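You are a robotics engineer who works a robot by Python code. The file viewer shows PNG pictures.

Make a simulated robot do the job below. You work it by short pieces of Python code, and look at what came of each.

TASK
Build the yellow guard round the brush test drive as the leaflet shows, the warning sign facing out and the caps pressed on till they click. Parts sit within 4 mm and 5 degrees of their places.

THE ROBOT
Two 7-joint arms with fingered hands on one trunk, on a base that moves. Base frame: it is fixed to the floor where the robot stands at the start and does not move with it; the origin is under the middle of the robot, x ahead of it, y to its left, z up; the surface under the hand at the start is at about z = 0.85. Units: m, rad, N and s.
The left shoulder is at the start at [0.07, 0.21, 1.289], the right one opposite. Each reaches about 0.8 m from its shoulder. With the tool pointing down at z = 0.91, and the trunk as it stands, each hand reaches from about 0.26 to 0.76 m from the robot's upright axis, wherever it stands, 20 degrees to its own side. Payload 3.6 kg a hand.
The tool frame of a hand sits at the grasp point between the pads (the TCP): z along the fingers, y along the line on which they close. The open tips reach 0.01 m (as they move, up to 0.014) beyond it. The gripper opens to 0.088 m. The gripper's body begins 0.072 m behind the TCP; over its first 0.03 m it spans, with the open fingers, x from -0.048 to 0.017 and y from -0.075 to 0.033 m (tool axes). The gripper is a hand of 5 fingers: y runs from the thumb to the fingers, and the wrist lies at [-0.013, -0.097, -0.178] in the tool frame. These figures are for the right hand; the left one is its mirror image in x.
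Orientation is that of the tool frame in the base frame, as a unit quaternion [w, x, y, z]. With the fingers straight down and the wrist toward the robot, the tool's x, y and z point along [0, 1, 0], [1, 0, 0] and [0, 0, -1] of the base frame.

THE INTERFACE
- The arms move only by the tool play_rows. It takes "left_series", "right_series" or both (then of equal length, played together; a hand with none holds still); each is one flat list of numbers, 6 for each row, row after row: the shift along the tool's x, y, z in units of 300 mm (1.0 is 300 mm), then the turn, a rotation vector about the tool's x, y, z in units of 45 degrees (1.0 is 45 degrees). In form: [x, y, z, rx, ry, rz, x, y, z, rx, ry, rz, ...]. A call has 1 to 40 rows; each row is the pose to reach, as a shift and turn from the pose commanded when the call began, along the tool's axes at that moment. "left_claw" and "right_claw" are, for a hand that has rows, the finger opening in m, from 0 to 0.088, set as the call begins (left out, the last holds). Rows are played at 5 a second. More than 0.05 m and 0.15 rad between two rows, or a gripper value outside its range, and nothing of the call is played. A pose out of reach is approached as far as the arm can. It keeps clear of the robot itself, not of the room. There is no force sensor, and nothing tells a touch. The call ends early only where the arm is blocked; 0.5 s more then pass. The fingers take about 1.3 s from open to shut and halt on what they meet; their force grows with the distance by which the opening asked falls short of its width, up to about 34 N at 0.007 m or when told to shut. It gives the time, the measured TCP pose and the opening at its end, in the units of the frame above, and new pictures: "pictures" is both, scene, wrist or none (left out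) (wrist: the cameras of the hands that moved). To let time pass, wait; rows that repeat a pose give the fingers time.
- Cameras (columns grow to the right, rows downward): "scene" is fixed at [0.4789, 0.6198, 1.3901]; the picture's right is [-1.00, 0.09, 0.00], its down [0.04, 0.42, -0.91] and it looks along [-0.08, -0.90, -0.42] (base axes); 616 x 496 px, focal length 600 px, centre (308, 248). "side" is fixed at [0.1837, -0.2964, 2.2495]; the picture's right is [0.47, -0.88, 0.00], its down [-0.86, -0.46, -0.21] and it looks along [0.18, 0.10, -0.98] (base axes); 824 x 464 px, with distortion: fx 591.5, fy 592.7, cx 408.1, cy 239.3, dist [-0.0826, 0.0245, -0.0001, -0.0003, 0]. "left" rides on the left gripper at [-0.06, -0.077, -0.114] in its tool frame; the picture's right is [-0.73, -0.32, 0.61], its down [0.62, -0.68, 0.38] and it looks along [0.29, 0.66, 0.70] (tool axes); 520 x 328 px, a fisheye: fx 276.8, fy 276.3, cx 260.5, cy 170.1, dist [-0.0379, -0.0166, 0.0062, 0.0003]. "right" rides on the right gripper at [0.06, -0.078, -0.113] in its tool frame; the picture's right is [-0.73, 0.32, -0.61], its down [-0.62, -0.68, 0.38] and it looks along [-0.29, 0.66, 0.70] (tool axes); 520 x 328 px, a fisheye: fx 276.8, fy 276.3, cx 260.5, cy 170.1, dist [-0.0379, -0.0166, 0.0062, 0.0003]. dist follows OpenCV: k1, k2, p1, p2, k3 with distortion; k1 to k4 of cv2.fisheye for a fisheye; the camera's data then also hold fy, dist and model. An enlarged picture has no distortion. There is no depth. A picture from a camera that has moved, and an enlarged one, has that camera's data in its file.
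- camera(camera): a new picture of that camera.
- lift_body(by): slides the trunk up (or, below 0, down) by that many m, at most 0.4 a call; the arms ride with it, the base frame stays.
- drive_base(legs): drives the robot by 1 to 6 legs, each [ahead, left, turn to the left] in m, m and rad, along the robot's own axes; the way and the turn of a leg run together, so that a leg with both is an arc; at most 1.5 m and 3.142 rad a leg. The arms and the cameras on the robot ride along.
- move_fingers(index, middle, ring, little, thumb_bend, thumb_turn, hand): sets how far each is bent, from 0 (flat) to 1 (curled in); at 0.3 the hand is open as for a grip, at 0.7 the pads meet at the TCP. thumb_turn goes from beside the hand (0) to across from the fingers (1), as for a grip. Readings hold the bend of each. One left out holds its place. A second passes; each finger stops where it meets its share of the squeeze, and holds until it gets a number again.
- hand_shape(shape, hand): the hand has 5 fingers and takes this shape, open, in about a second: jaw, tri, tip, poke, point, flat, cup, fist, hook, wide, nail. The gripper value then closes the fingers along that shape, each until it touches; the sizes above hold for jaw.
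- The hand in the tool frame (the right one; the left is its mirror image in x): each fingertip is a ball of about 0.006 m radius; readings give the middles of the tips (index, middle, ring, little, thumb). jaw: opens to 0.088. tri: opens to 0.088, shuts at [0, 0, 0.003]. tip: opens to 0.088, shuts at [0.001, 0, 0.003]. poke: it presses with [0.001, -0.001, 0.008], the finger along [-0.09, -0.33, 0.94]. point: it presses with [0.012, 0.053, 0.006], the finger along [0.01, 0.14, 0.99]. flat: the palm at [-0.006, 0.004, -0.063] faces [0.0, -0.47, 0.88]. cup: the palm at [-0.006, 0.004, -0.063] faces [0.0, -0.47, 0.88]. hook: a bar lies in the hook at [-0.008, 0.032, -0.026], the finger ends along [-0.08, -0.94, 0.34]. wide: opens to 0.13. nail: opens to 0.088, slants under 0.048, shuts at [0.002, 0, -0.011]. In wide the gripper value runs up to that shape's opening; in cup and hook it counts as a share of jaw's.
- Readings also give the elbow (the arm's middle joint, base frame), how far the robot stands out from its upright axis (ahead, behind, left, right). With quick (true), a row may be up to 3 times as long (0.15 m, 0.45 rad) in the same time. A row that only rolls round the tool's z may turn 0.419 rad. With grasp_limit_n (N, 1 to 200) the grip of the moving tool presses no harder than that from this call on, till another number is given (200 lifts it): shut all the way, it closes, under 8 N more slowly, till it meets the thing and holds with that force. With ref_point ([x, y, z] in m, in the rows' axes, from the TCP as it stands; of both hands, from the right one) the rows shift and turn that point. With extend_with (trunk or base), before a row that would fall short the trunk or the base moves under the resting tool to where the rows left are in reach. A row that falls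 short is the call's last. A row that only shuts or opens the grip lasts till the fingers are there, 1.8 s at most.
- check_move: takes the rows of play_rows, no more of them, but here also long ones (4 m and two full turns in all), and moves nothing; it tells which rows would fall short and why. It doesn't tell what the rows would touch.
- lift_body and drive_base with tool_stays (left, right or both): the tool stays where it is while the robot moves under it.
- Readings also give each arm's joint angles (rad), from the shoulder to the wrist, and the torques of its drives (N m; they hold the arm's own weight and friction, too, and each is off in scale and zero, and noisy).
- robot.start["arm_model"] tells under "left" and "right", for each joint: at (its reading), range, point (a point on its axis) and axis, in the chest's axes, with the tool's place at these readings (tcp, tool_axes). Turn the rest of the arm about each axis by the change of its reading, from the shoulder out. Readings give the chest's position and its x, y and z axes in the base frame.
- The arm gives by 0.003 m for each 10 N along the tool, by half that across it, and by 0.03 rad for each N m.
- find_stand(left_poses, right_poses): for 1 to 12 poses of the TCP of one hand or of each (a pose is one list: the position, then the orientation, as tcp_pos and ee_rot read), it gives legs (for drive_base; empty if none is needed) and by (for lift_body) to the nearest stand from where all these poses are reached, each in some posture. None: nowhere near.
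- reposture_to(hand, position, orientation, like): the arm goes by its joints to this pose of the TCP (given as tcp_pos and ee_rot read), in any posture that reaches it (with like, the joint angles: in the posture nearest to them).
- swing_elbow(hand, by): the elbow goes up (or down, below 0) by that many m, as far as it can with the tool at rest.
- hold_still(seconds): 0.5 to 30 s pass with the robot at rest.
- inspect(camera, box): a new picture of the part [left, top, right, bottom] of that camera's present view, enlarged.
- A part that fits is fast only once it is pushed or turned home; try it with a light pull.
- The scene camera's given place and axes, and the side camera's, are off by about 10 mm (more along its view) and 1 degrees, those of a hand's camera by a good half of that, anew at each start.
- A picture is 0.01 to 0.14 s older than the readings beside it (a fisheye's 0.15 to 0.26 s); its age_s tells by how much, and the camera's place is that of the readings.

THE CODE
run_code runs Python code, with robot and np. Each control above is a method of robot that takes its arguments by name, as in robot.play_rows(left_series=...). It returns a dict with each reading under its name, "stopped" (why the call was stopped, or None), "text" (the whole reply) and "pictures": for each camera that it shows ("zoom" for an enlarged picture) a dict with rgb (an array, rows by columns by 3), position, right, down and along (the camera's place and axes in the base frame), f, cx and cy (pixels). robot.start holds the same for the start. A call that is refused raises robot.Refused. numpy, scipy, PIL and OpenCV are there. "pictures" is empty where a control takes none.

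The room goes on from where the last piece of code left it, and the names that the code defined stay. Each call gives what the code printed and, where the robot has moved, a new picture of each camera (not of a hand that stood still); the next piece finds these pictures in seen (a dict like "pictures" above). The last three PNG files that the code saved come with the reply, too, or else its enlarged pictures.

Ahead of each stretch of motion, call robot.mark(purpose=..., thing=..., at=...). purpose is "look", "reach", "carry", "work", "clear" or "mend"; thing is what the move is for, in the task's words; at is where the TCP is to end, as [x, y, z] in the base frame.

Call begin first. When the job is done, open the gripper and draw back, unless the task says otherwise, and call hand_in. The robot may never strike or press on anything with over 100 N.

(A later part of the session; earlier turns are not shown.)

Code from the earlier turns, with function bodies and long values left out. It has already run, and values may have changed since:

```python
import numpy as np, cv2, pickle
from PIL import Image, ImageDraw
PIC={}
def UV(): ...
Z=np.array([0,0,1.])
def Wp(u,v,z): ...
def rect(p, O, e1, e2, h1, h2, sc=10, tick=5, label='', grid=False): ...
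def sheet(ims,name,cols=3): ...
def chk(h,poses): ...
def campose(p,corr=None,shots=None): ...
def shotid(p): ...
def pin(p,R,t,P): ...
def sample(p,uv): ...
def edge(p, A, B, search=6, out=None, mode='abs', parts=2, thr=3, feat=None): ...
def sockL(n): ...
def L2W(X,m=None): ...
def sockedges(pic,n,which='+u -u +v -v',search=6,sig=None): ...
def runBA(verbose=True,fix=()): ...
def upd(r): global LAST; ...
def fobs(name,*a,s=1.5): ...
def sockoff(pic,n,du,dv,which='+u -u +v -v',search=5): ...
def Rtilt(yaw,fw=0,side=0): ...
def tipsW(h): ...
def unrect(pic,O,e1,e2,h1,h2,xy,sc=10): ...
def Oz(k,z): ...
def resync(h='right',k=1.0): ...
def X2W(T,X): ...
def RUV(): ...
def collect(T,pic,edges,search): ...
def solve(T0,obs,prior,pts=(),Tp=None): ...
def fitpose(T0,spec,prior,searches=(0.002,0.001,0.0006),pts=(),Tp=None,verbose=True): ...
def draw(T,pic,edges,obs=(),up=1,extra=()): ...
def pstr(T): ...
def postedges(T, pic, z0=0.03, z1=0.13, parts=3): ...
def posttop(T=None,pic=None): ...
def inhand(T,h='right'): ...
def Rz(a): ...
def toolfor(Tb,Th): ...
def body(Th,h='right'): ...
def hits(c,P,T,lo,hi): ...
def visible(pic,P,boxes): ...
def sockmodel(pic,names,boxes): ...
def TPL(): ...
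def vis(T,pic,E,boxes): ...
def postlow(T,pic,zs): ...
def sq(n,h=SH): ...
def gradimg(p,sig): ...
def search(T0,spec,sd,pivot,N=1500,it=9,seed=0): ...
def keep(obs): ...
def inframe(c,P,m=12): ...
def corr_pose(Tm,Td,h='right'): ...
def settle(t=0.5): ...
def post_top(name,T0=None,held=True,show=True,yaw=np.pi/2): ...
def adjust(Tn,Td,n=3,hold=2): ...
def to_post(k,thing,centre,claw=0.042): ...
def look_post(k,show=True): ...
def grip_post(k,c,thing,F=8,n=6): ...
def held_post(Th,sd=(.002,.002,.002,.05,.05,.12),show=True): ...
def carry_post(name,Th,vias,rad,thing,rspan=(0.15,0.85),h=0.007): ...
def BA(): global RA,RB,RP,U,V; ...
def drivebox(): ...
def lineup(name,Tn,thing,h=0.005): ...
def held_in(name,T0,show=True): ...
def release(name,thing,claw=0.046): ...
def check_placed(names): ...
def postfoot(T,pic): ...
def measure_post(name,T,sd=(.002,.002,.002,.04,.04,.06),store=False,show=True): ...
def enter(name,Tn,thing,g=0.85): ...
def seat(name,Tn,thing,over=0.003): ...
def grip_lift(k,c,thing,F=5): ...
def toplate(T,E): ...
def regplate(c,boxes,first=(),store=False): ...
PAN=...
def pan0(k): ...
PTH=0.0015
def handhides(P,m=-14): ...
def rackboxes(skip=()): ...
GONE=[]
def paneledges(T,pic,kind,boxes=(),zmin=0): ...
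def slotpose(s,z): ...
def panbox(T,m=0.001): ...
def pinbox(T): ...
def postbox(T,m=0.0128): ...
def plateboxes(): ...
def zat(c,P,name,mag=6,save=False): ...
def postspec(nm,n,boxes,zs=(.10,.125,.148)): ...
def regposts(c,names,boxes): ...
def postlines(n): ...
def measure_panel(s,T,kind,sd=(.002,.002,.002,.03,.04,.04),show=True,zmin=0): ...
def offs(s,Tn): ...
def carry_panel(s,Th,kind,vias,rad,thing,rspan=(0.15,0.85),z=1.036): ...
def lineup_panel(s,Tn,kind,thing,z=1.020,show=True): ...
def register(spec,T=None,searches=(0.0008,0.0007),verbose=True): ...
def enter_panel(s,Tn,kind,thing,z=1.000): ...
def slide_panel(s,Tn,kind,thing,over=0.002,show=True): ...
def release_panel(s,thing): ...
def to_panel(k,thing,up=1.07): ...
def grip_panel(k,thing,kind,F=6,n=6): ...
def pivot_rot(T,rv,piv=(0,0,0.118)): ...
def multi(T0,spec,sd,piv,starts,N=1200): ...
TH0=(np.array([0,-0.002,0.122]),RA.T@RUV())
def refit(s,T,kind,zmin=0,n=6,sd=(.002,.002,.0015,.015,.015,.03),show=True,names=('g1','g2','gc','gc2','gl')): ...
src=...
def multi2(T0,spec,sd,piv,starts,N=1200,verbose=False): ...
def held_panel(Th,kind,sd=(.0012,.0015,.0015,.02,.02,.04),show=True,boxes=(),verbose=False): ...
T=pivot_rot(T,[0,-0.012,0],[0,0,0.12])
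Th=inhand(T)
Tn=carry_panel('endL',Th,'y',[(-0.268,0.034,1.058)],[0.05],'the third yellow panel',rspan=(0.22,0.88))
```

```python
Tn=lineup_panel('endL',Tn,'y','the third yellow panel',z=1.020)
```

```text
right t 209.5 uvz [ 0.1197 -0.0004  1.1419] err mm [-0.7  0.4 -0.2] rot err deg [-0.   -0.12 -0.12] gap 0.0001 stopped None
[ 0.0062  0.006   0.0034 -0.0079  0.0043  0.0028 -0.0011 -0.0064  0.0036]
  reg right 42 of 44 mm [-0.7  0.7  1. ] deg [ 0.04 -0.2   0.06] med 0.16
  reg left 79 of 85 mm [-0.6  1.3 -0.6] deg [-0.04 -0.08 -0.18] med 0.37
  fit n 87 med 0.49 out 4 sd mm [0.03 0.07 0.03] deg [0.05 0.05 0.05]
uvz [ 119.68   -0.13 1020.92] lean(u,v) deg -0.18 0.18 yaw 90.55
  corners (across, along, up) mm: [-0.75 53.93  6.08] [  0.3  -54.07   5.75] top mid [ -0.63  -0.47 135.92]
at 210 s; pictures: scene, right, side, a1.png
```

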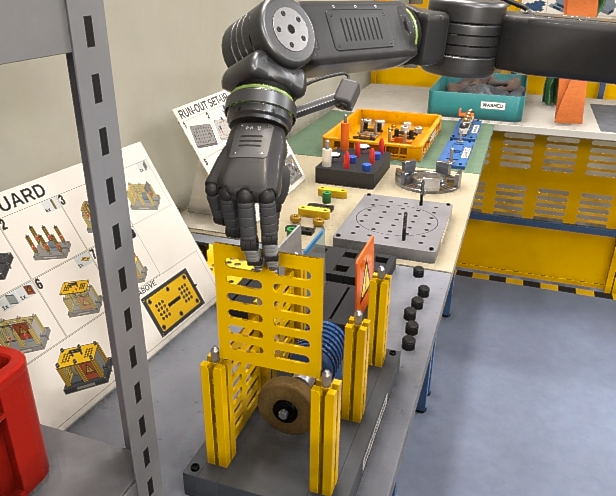

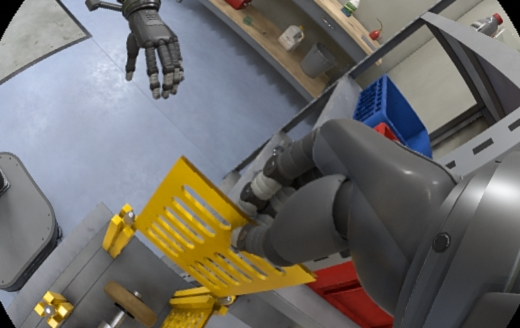

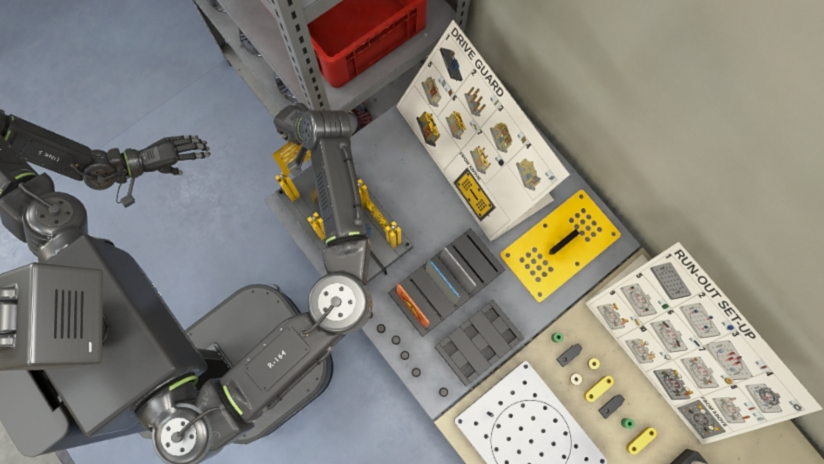

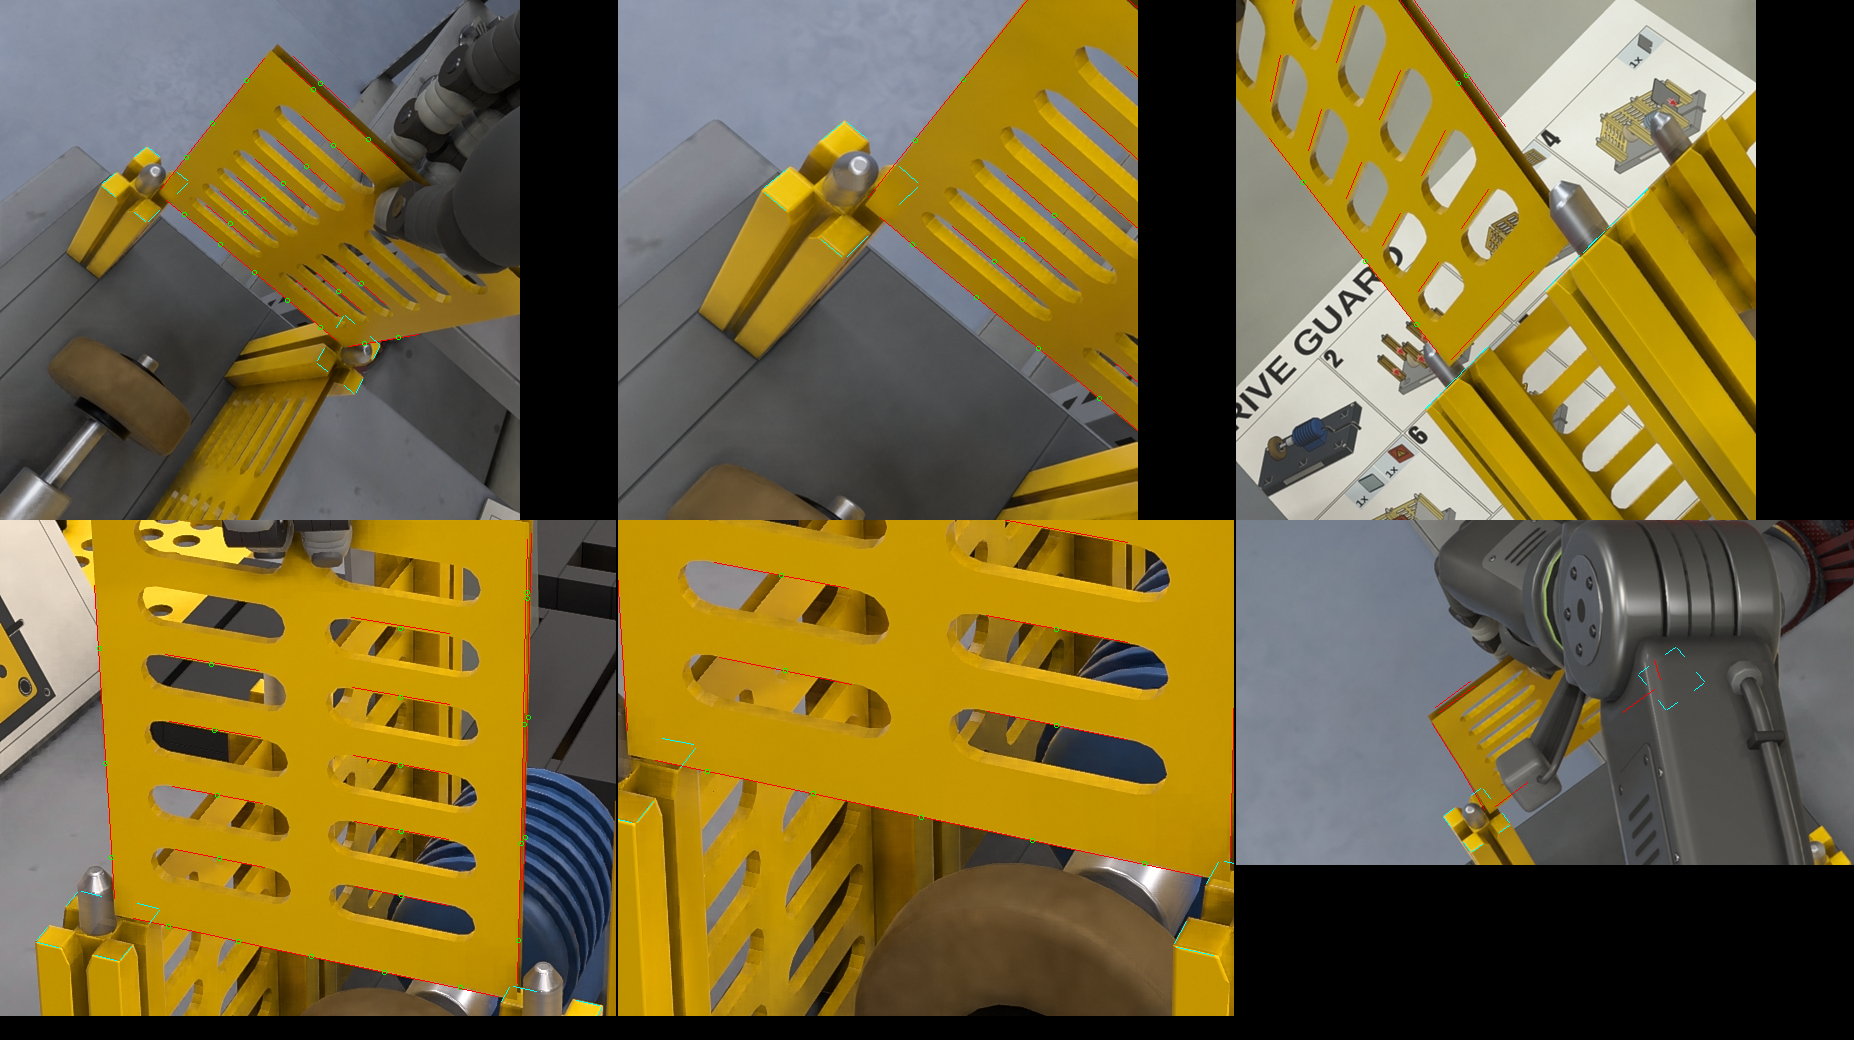

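```python
Tn=enter_panel('endL',Tn,'y','the third yellow panel')
```

```text
right t 211.2 uvz [ 0.1207 -0.0009  1.122 ] err mm [-0.3  0.3  0.9] rot err deg [ 0.07  0.08 -0.04] gap 0.0001 stopped None
[ 0.0062  0.006   0.0034 -0.0079  0.0043  0.0028 -0.0011 -0.0064  0.0036] [12.6, 0.76, 9.25, -0.75, 0.39, 0.55, 0.05]
  reg right 42 of 43 mm [-0.3  2.5  0.5] deg [ 0.02 -0.02  0.09] med 0.19
  reg left 74 of 81 mm [-0.8  0.5 -0.8] deg [-0.09 -0.05 -0.1 ] med 0.35
  fit n 82 med 0.5 out 1 sd mm [0.03 0.09 0.03] deg [0.06 0.04 0.06]
uvz [119.87  -0.67 998.63] lean(u,v) deg 0.04 0.09 yaw 90.32
  corners (across, along, up) mm: [ -0.33  54.47 -16.28] [  0.27 -53.53 -16.46] top mid [  0.07   0.25 113.63]
at 211 s; pictures: scene, right, side, a1.png
```

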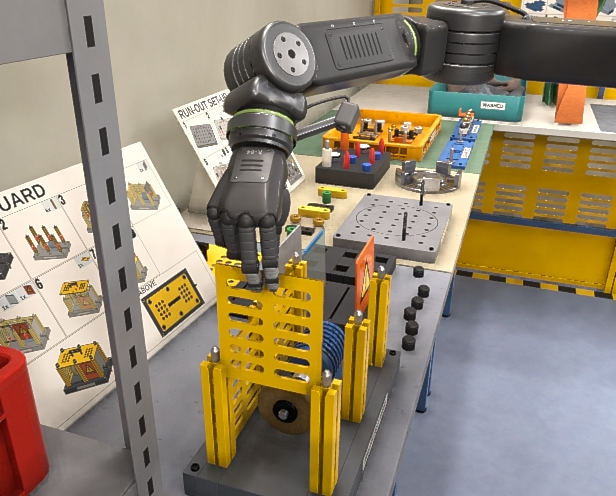

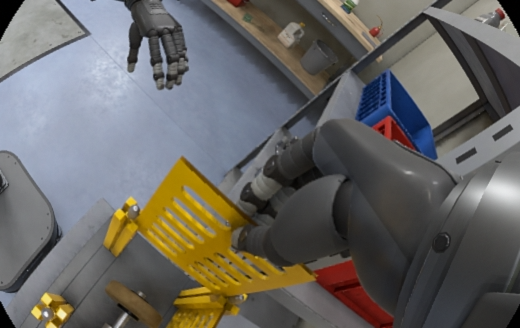

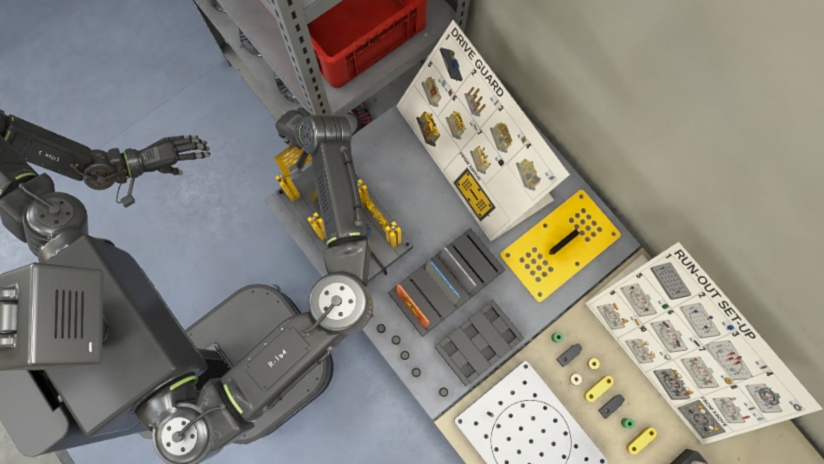

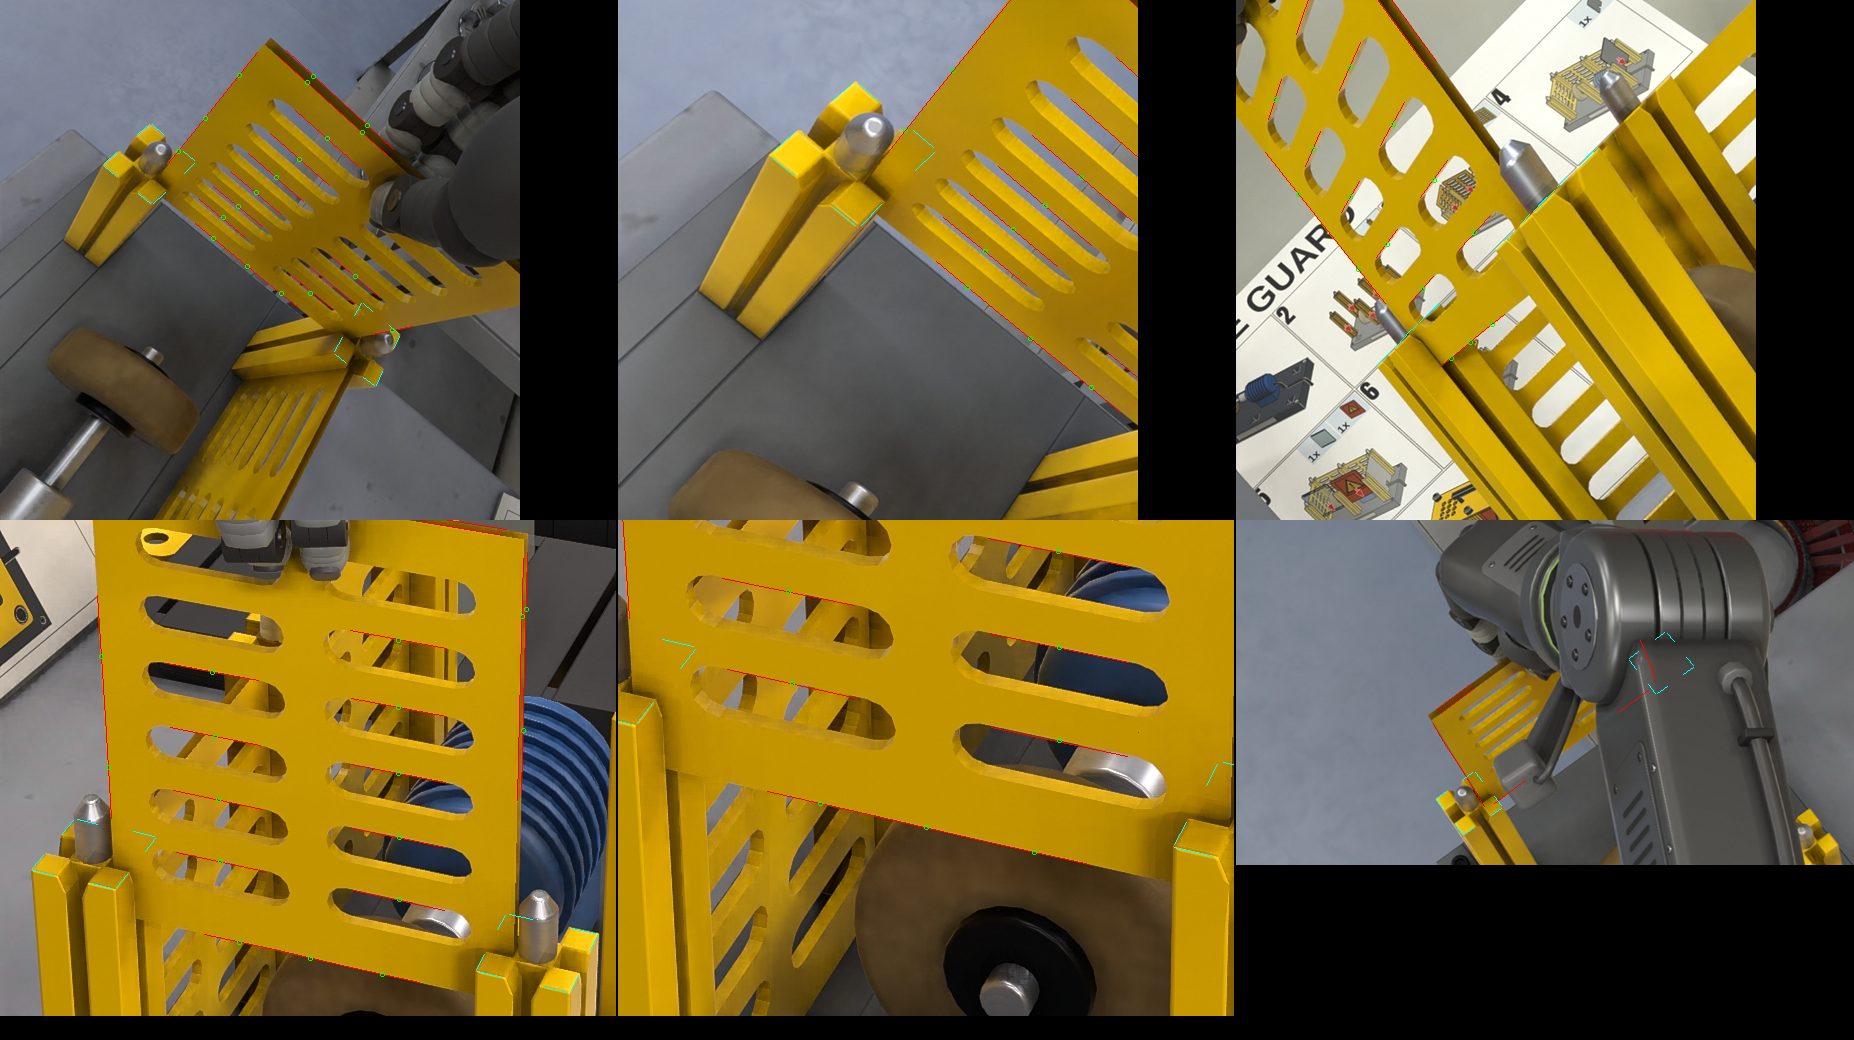

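```python
Tn=slide_panel('endL',Tn,'y','the third yellow panel')
```

```text
right t 213.9 uvz [ 0.1201 -0.0002  1.0038] err mm [-0.9  0.8  0. ] rot err deg [ 0.07  0.08 -0.04] gap 0.0007 stopped None
11 [ 0.0062  0.006   0.0034 -0.0053  0.003   0.0025  0.0001 -0.0063  0.0025] [11.69, -0.73, 7.77, -0.25, 0.32, 0.24, 0.0]
  fit n 44 med 0.49 out 0 sd mm [0.05 2.   0.05] deg [0.12 0.05 0.11]
uvz [119.84  -1.65 883.2 ] lean(u,v) deg -0.26 0.05 yaw 89.49
at 214 s; pictures: scene, right, side, a1.png
```

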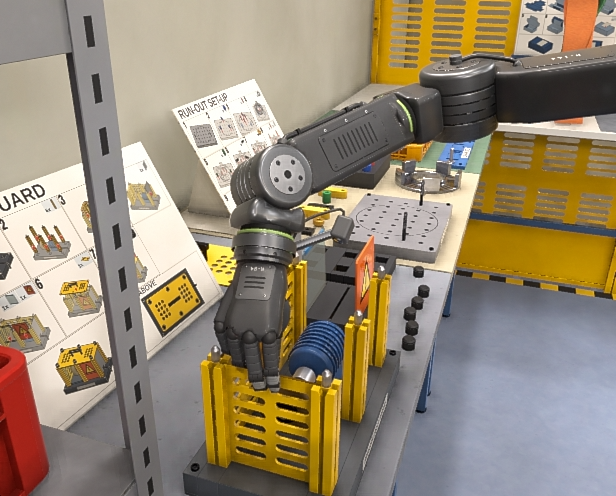

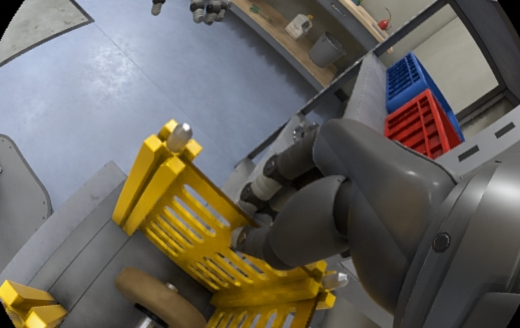

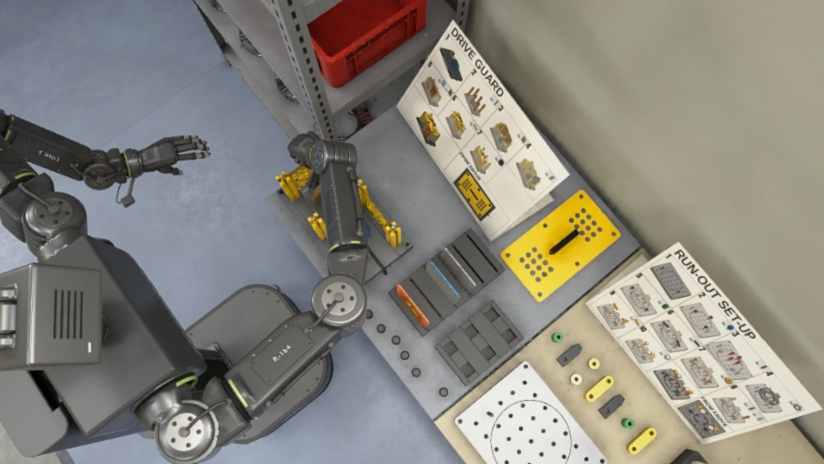

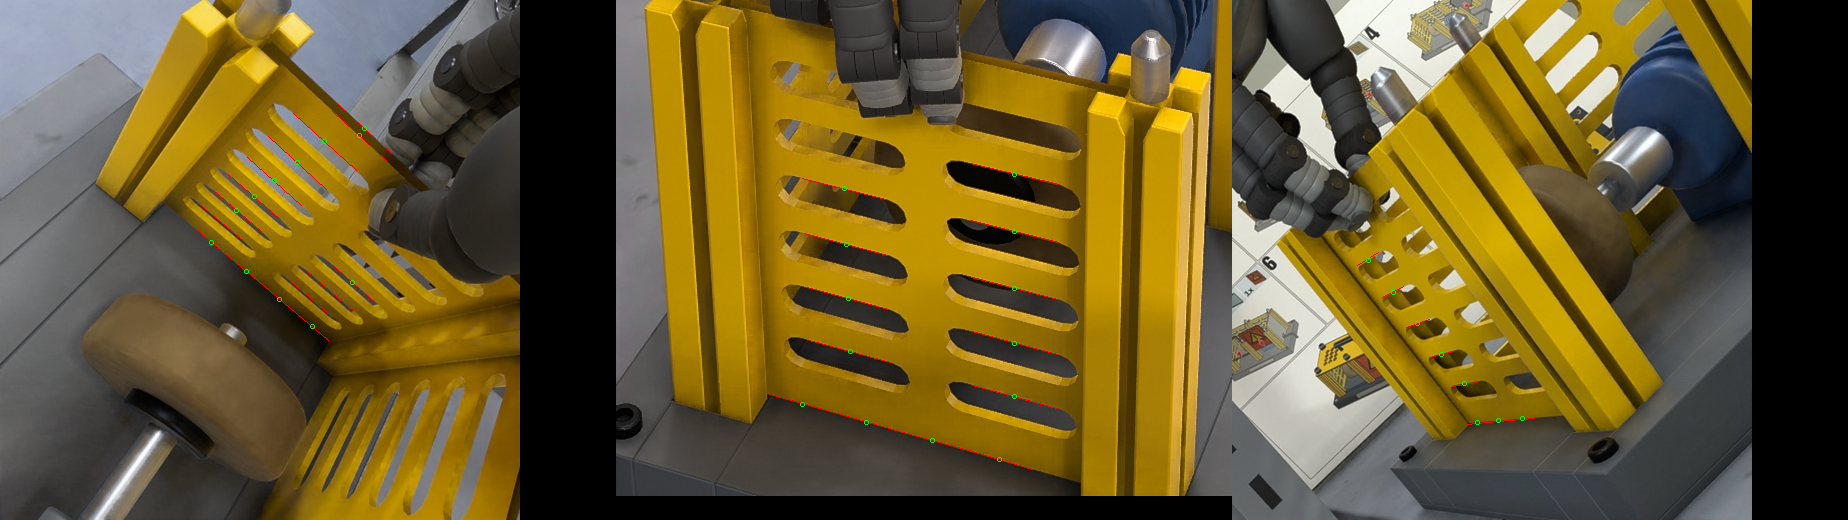

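```python
release_panel('endL','the third yellow panel')
ok=to_panel('grey','the grey end panel'); print(ok)
zat('right',Wp(-0.2695,PAN['grey'][0],0.975),'g1',3); zat('scene',Wp(-0.2695,PAN['grey'][0],0.975),'gc',6)
sheet([Image.fromarray(PIC[n]['rgb']) for n in('g1','gc')],'a1')
```

```text
gap 0.0211
right t 222.3 uvz [-0.2701  0.1237  0.9756] err mm [-0.6  1.2 -0.4] rot err deg [ 0.22 -0.13  0.02] gap 0.0242 stopped None
True
at 222 s; pictures: scene, right, side, a1.png
```

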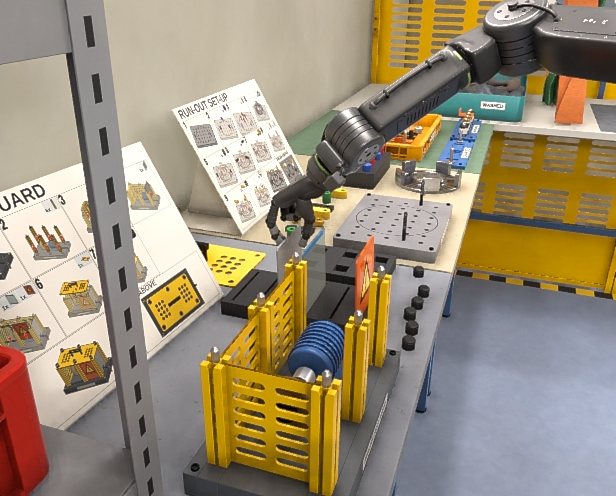

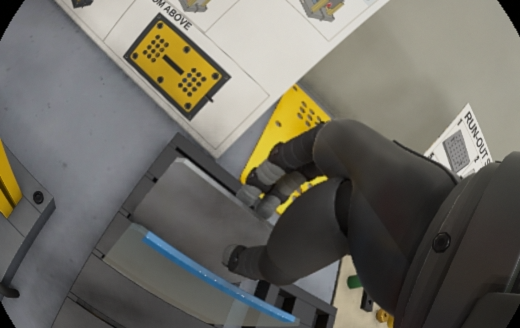

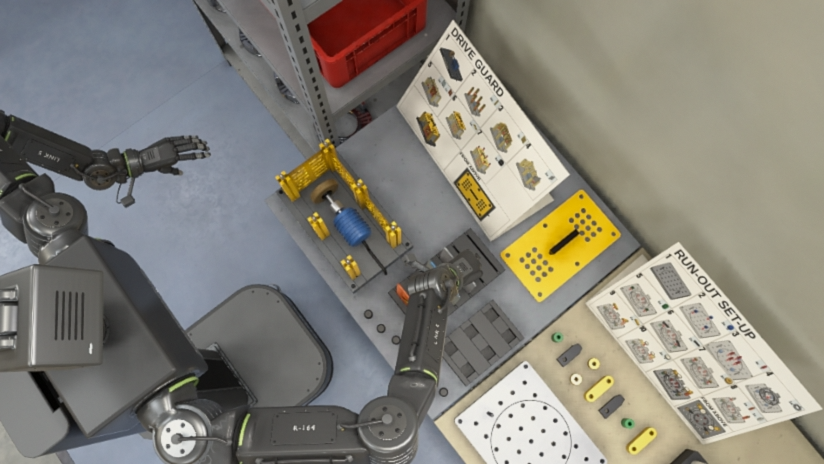

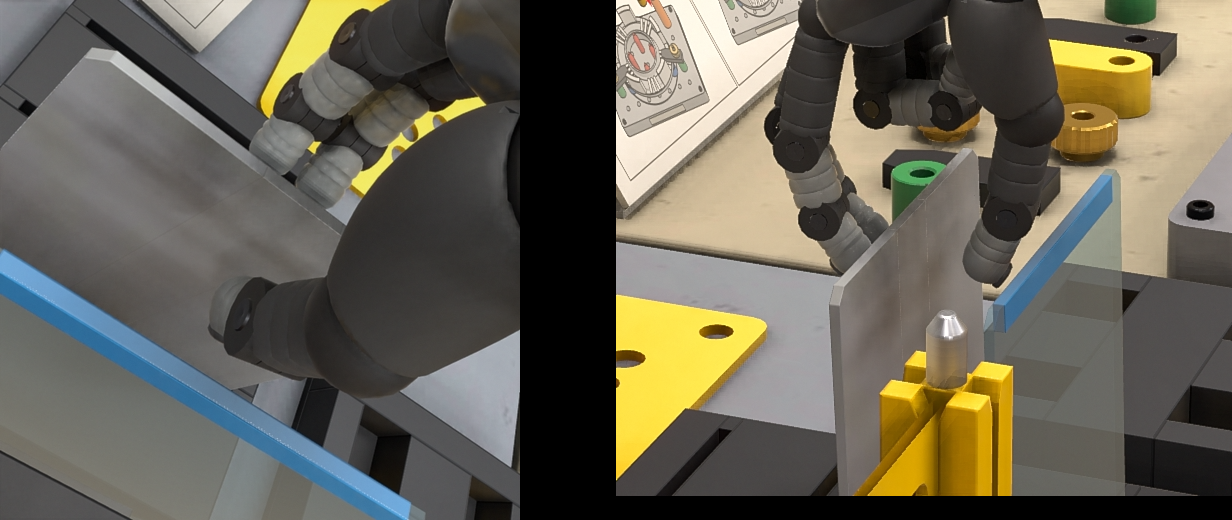

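```python
T=grip_panel('grey','the grey end panel','grey',F=7)
```

```text
right t 224.5 uvz [-0.27    0.1238  0.9756] err mm [-0.5  1.3 -0.4] rot err deg [ 0.22 -0.13  0.02] gap 0.0 stopped None
[ 0.0076  0.0065  0.0034 -0.0067  0.0052  0.0035 -0.0003 -0.0059  0.0021]
right t 226.2 uvz [-0.2712  0.1244  1.0254] err mm [-1.7  1.9 -0.6] rot err deg [ 0.22 -0.13  0.02] gap 0.0 stopped None
[ 0.0076  0.0065  0.0034 -0.0077  0.0057  0.0038 -0.0002 -0.0052  0.0033]
  fit n 26 med 0.19 out 0 sd mm [0.08 0.09 0.19] deg [0.08 0.05 0.08]
uvz [-271.91  121.88  903.8 ] lean(u,v) deg 0.52 0.39 yaw -2.37
tips in panel frame [  7.9   7.5 118.3   7.8  -7.8 117.8  -3.5  -0.7 118.3]
at 226 s; pictures: scene, right, side, a1.png
```

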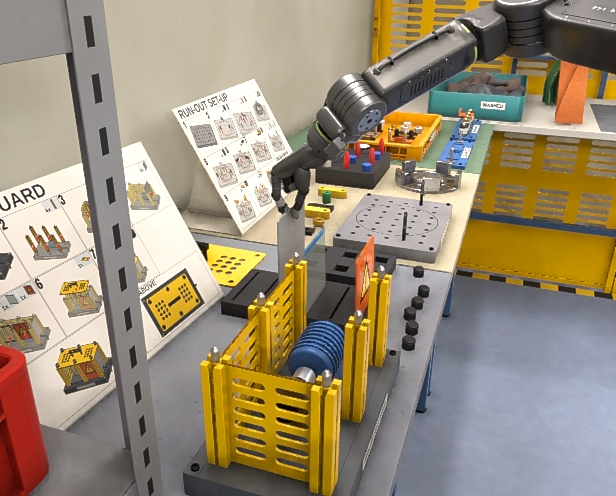

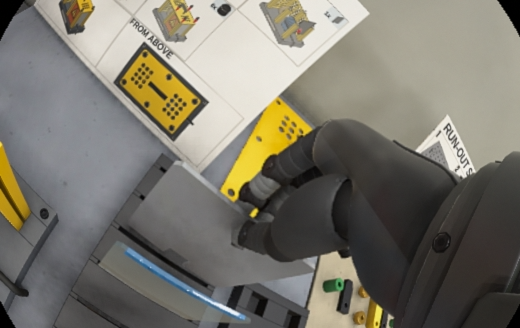

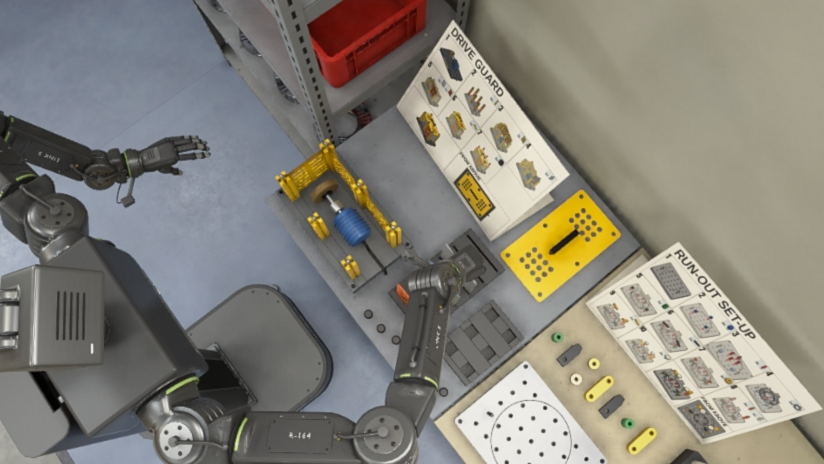

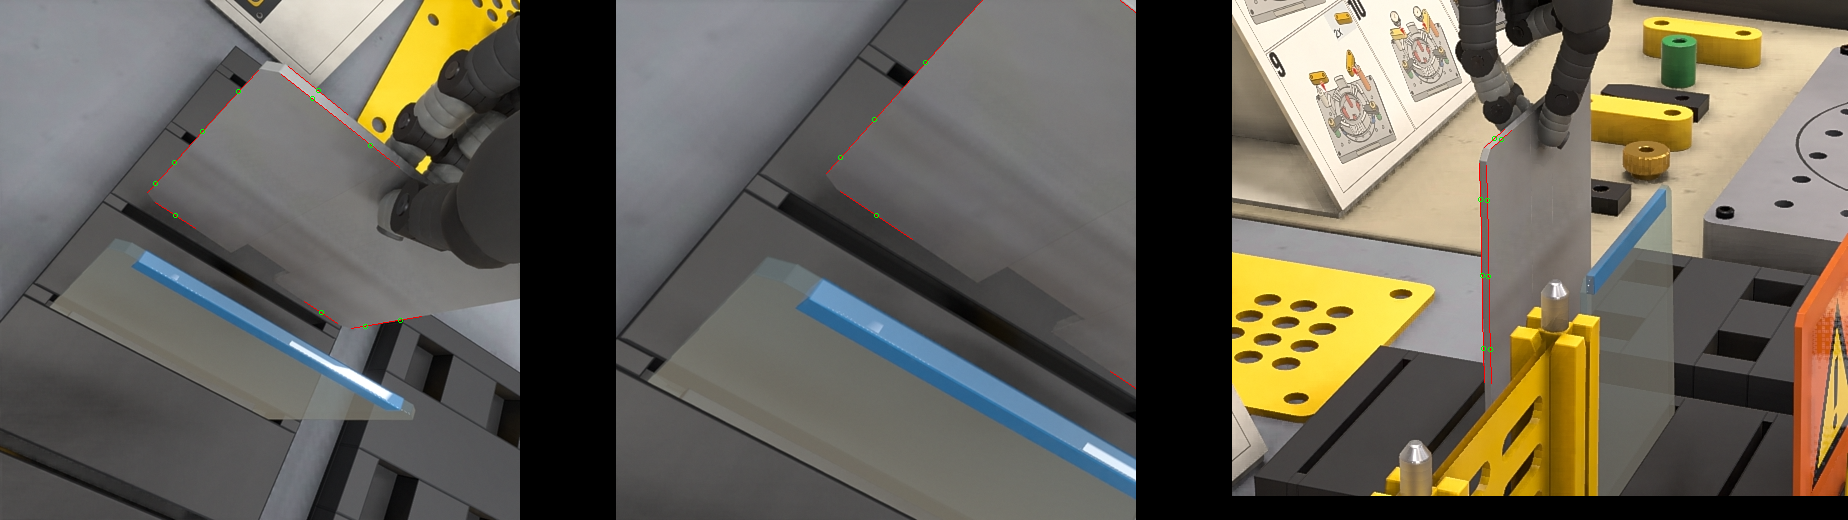

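```python
im1=rect('g1',X2W(T,[-PTH,0,0.03]),-T[1][:,1],T[1][:,2],62,40,sc=7,label='panel (right = -u)')
zat('side',Wp(-0.12,0,0.887),'gs',6)
U,V=UV()
im2=rect('gs',Wp(-0.12,0,0.887),-U,V,62,75,sc=4,label='cable (up = +v)')
sheet([im1,im2],'a1')
```

```text
at 226 s; pictures: a1.png
```

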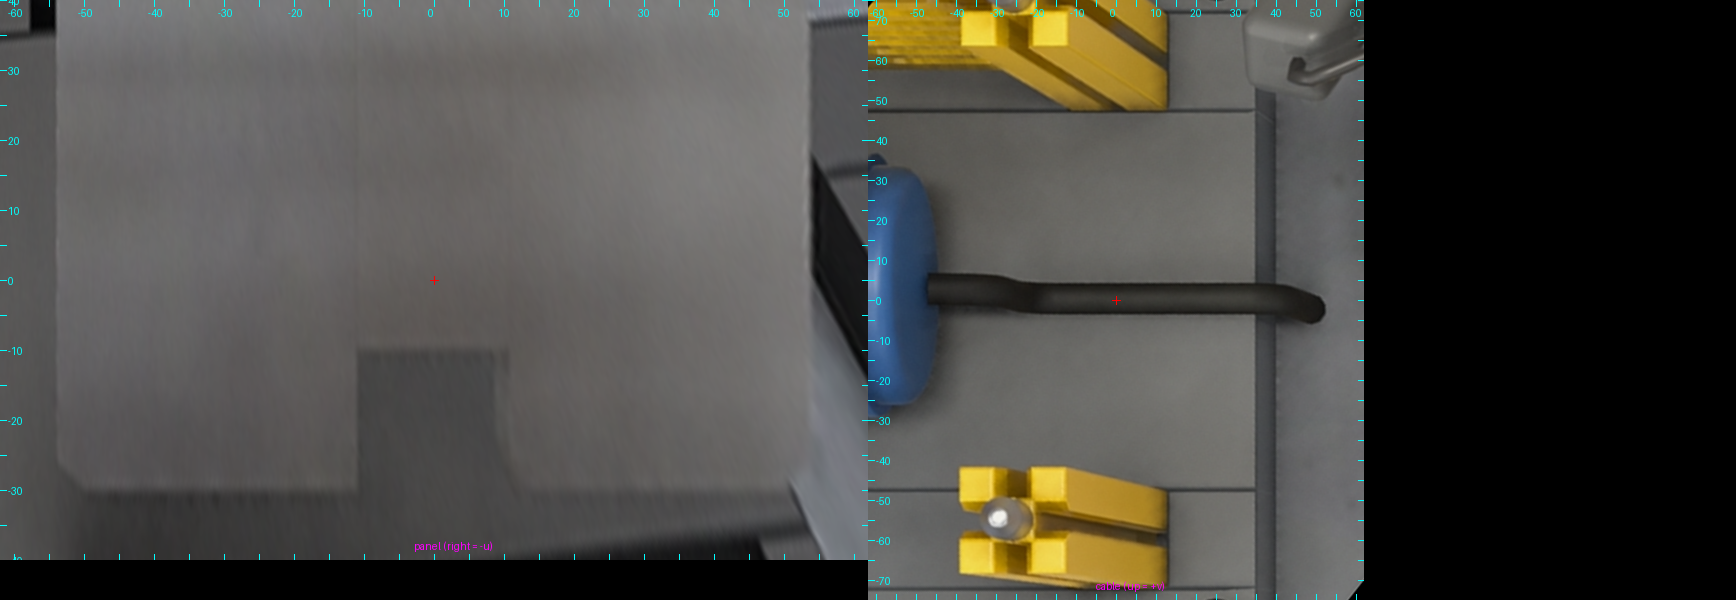

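```python
Th=inhand(T)
pt,Rt=toolfor(slotpose('endR',1.036),Th)
print(chk('right',[(pt,Rt),(pt-0.155*Z,Rt)]))
Tn=carry_panel('endR',Th,'grey',[(-0.268,0.120,1.060)],[0.045],'the grey end panel',rspan=(0.30,0.92))
```

```text
every row is in reach
right fingertips at the last pose, as now bent (base frame): [[0.37, -0.096, 1.0], [0.384, -0.103, 0.999], [0.393, -0.117, 1.058], [0.402, -0.121, 1.061], [0.373, -0.11, 1.0]]
right t 232.7 uvz [-0.1182  0.0001  1.1573] err mm [-0.2 -0.2 -0.3] rot err deg [ 0.05  0.21 -0.11] gap 0.0 stopped None
29 [ 0.0081  0.0068  0.0036 -0.007   0.0043  0.0033 -0.0016 -0.0066  0.003 ]
  reg right 57 of 58 mm [0.1 0.2 0.8] deg [ 0.14 -0.05  0.05] med 0.22
  reg left 75 of 81 mm [-0.9  0.  -1.7] deg [-0.05  0.01 -0.01] med 0.43
  fit n 48 med 0.49 out 2 sd mm [0.06 0.06 0.05] deg [0.05 0.05 0.08]
uvz [-116.47    2.7  1036.35] lean(u,v) deg -0.44 -1.56 yaw 85.77
  corners (across, along, up) mm: [ 7.27 51.09 19.92] [ -0.72 -56.58  22.78] top mid [  2.27   0.78 151.3 ]
at 233 s; pictures: scene, right, side, a1.png
```

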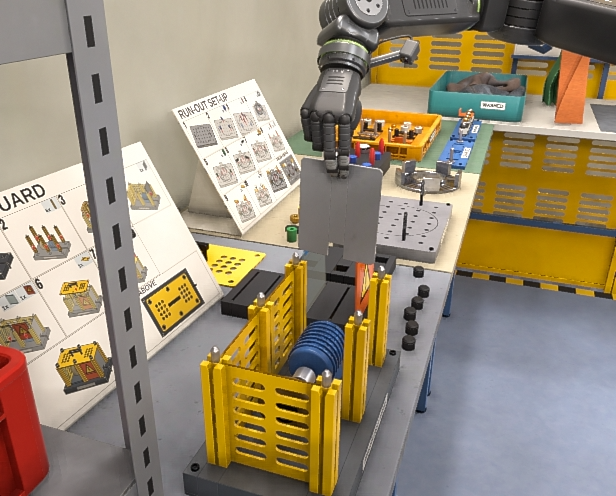

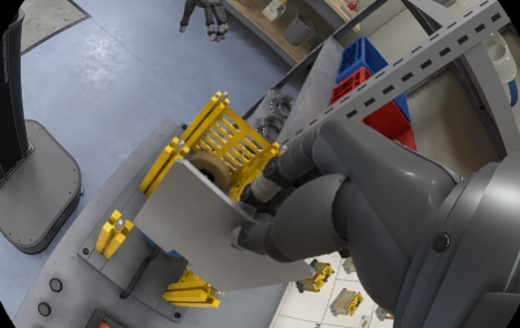

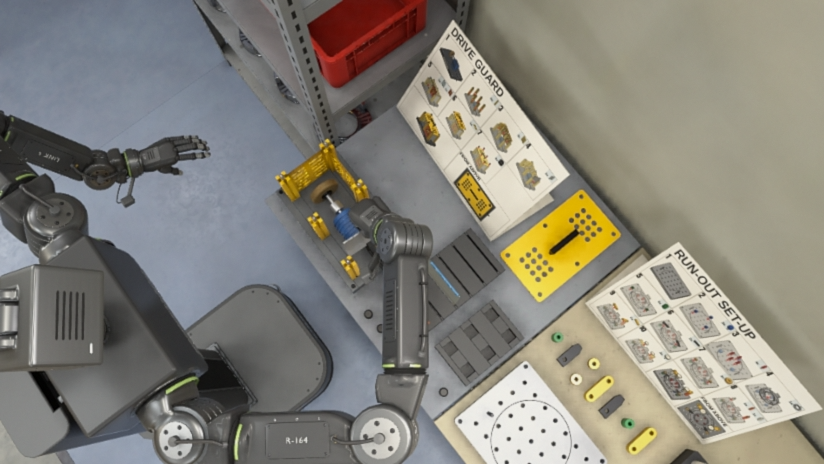

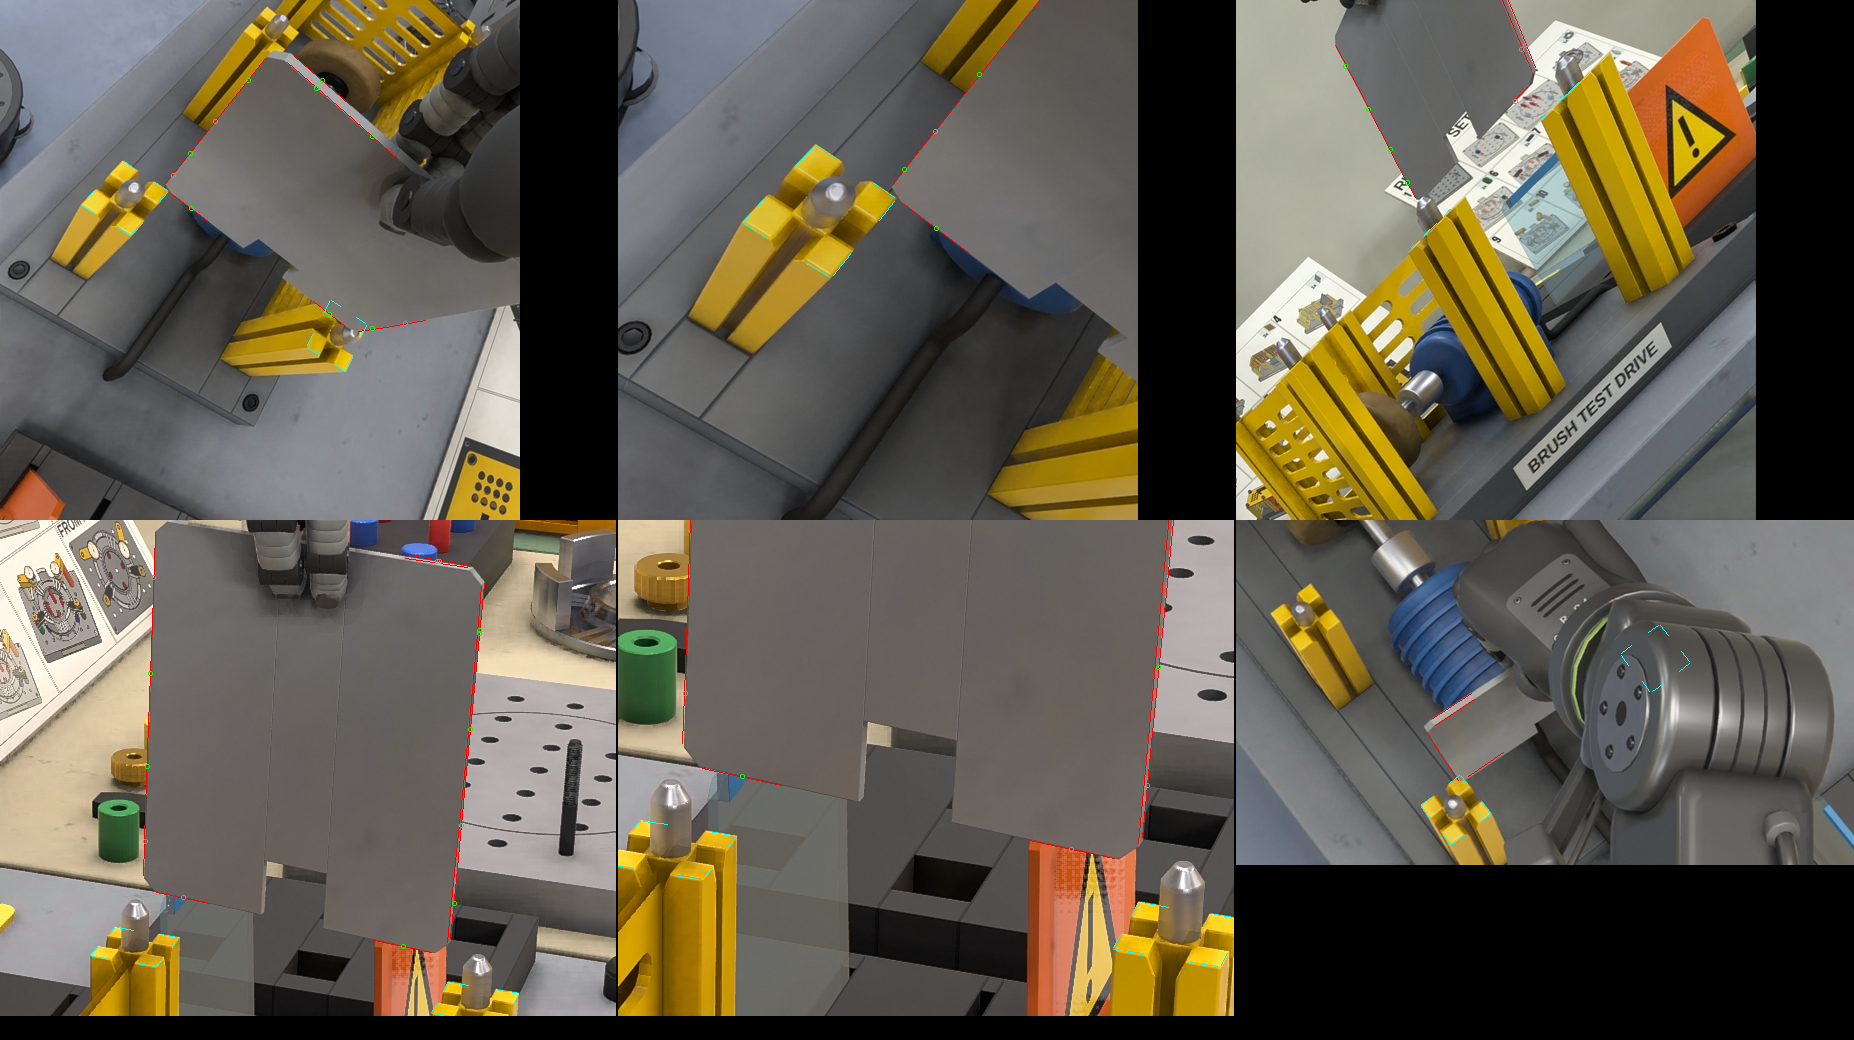

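```python
Tn=lineup_panel('endR',Tn,'grey','the grey end panel',z=1.020)
```

```text
right t 234.6 uvz [-0.1211  0.0022  1.1415] err mm [-0.8  1.3  0.2] rot err deg [ 0.13  0.11 -0.02] gap 0.0 stopped None
[ 0.0081  0.0068  0.0036 -0.007   0.0043  0.0033 -0.0016 -0.0066  0.003 ]
  reg right 52 of 54 mm [ 0.5 -0.6  0.3] deg [ 0.19 -0.13  0.1 ] med 0.21
  reg left 75 of 81 mm [-0.6  0.1 -1.8] deg [-0.03 -0.01 -0.03] med 0.41
  fit n 49 med 0.38 out 3 sd mm [0.06 0.05 0.05] deg [0.05 0.05 0.07]
uvz [-120.4     0.85 1020.09] lean(u,v) deg 0.19 0.06 yaw 90.00
  corners (across, along, up) mm: [-0.65 53.1   5.15] [ -0.65 -54.9    5.03] top mid [ -0.23  -1.04 135.09]
at 235 s; pictures: scene, right, side, a1.png
```

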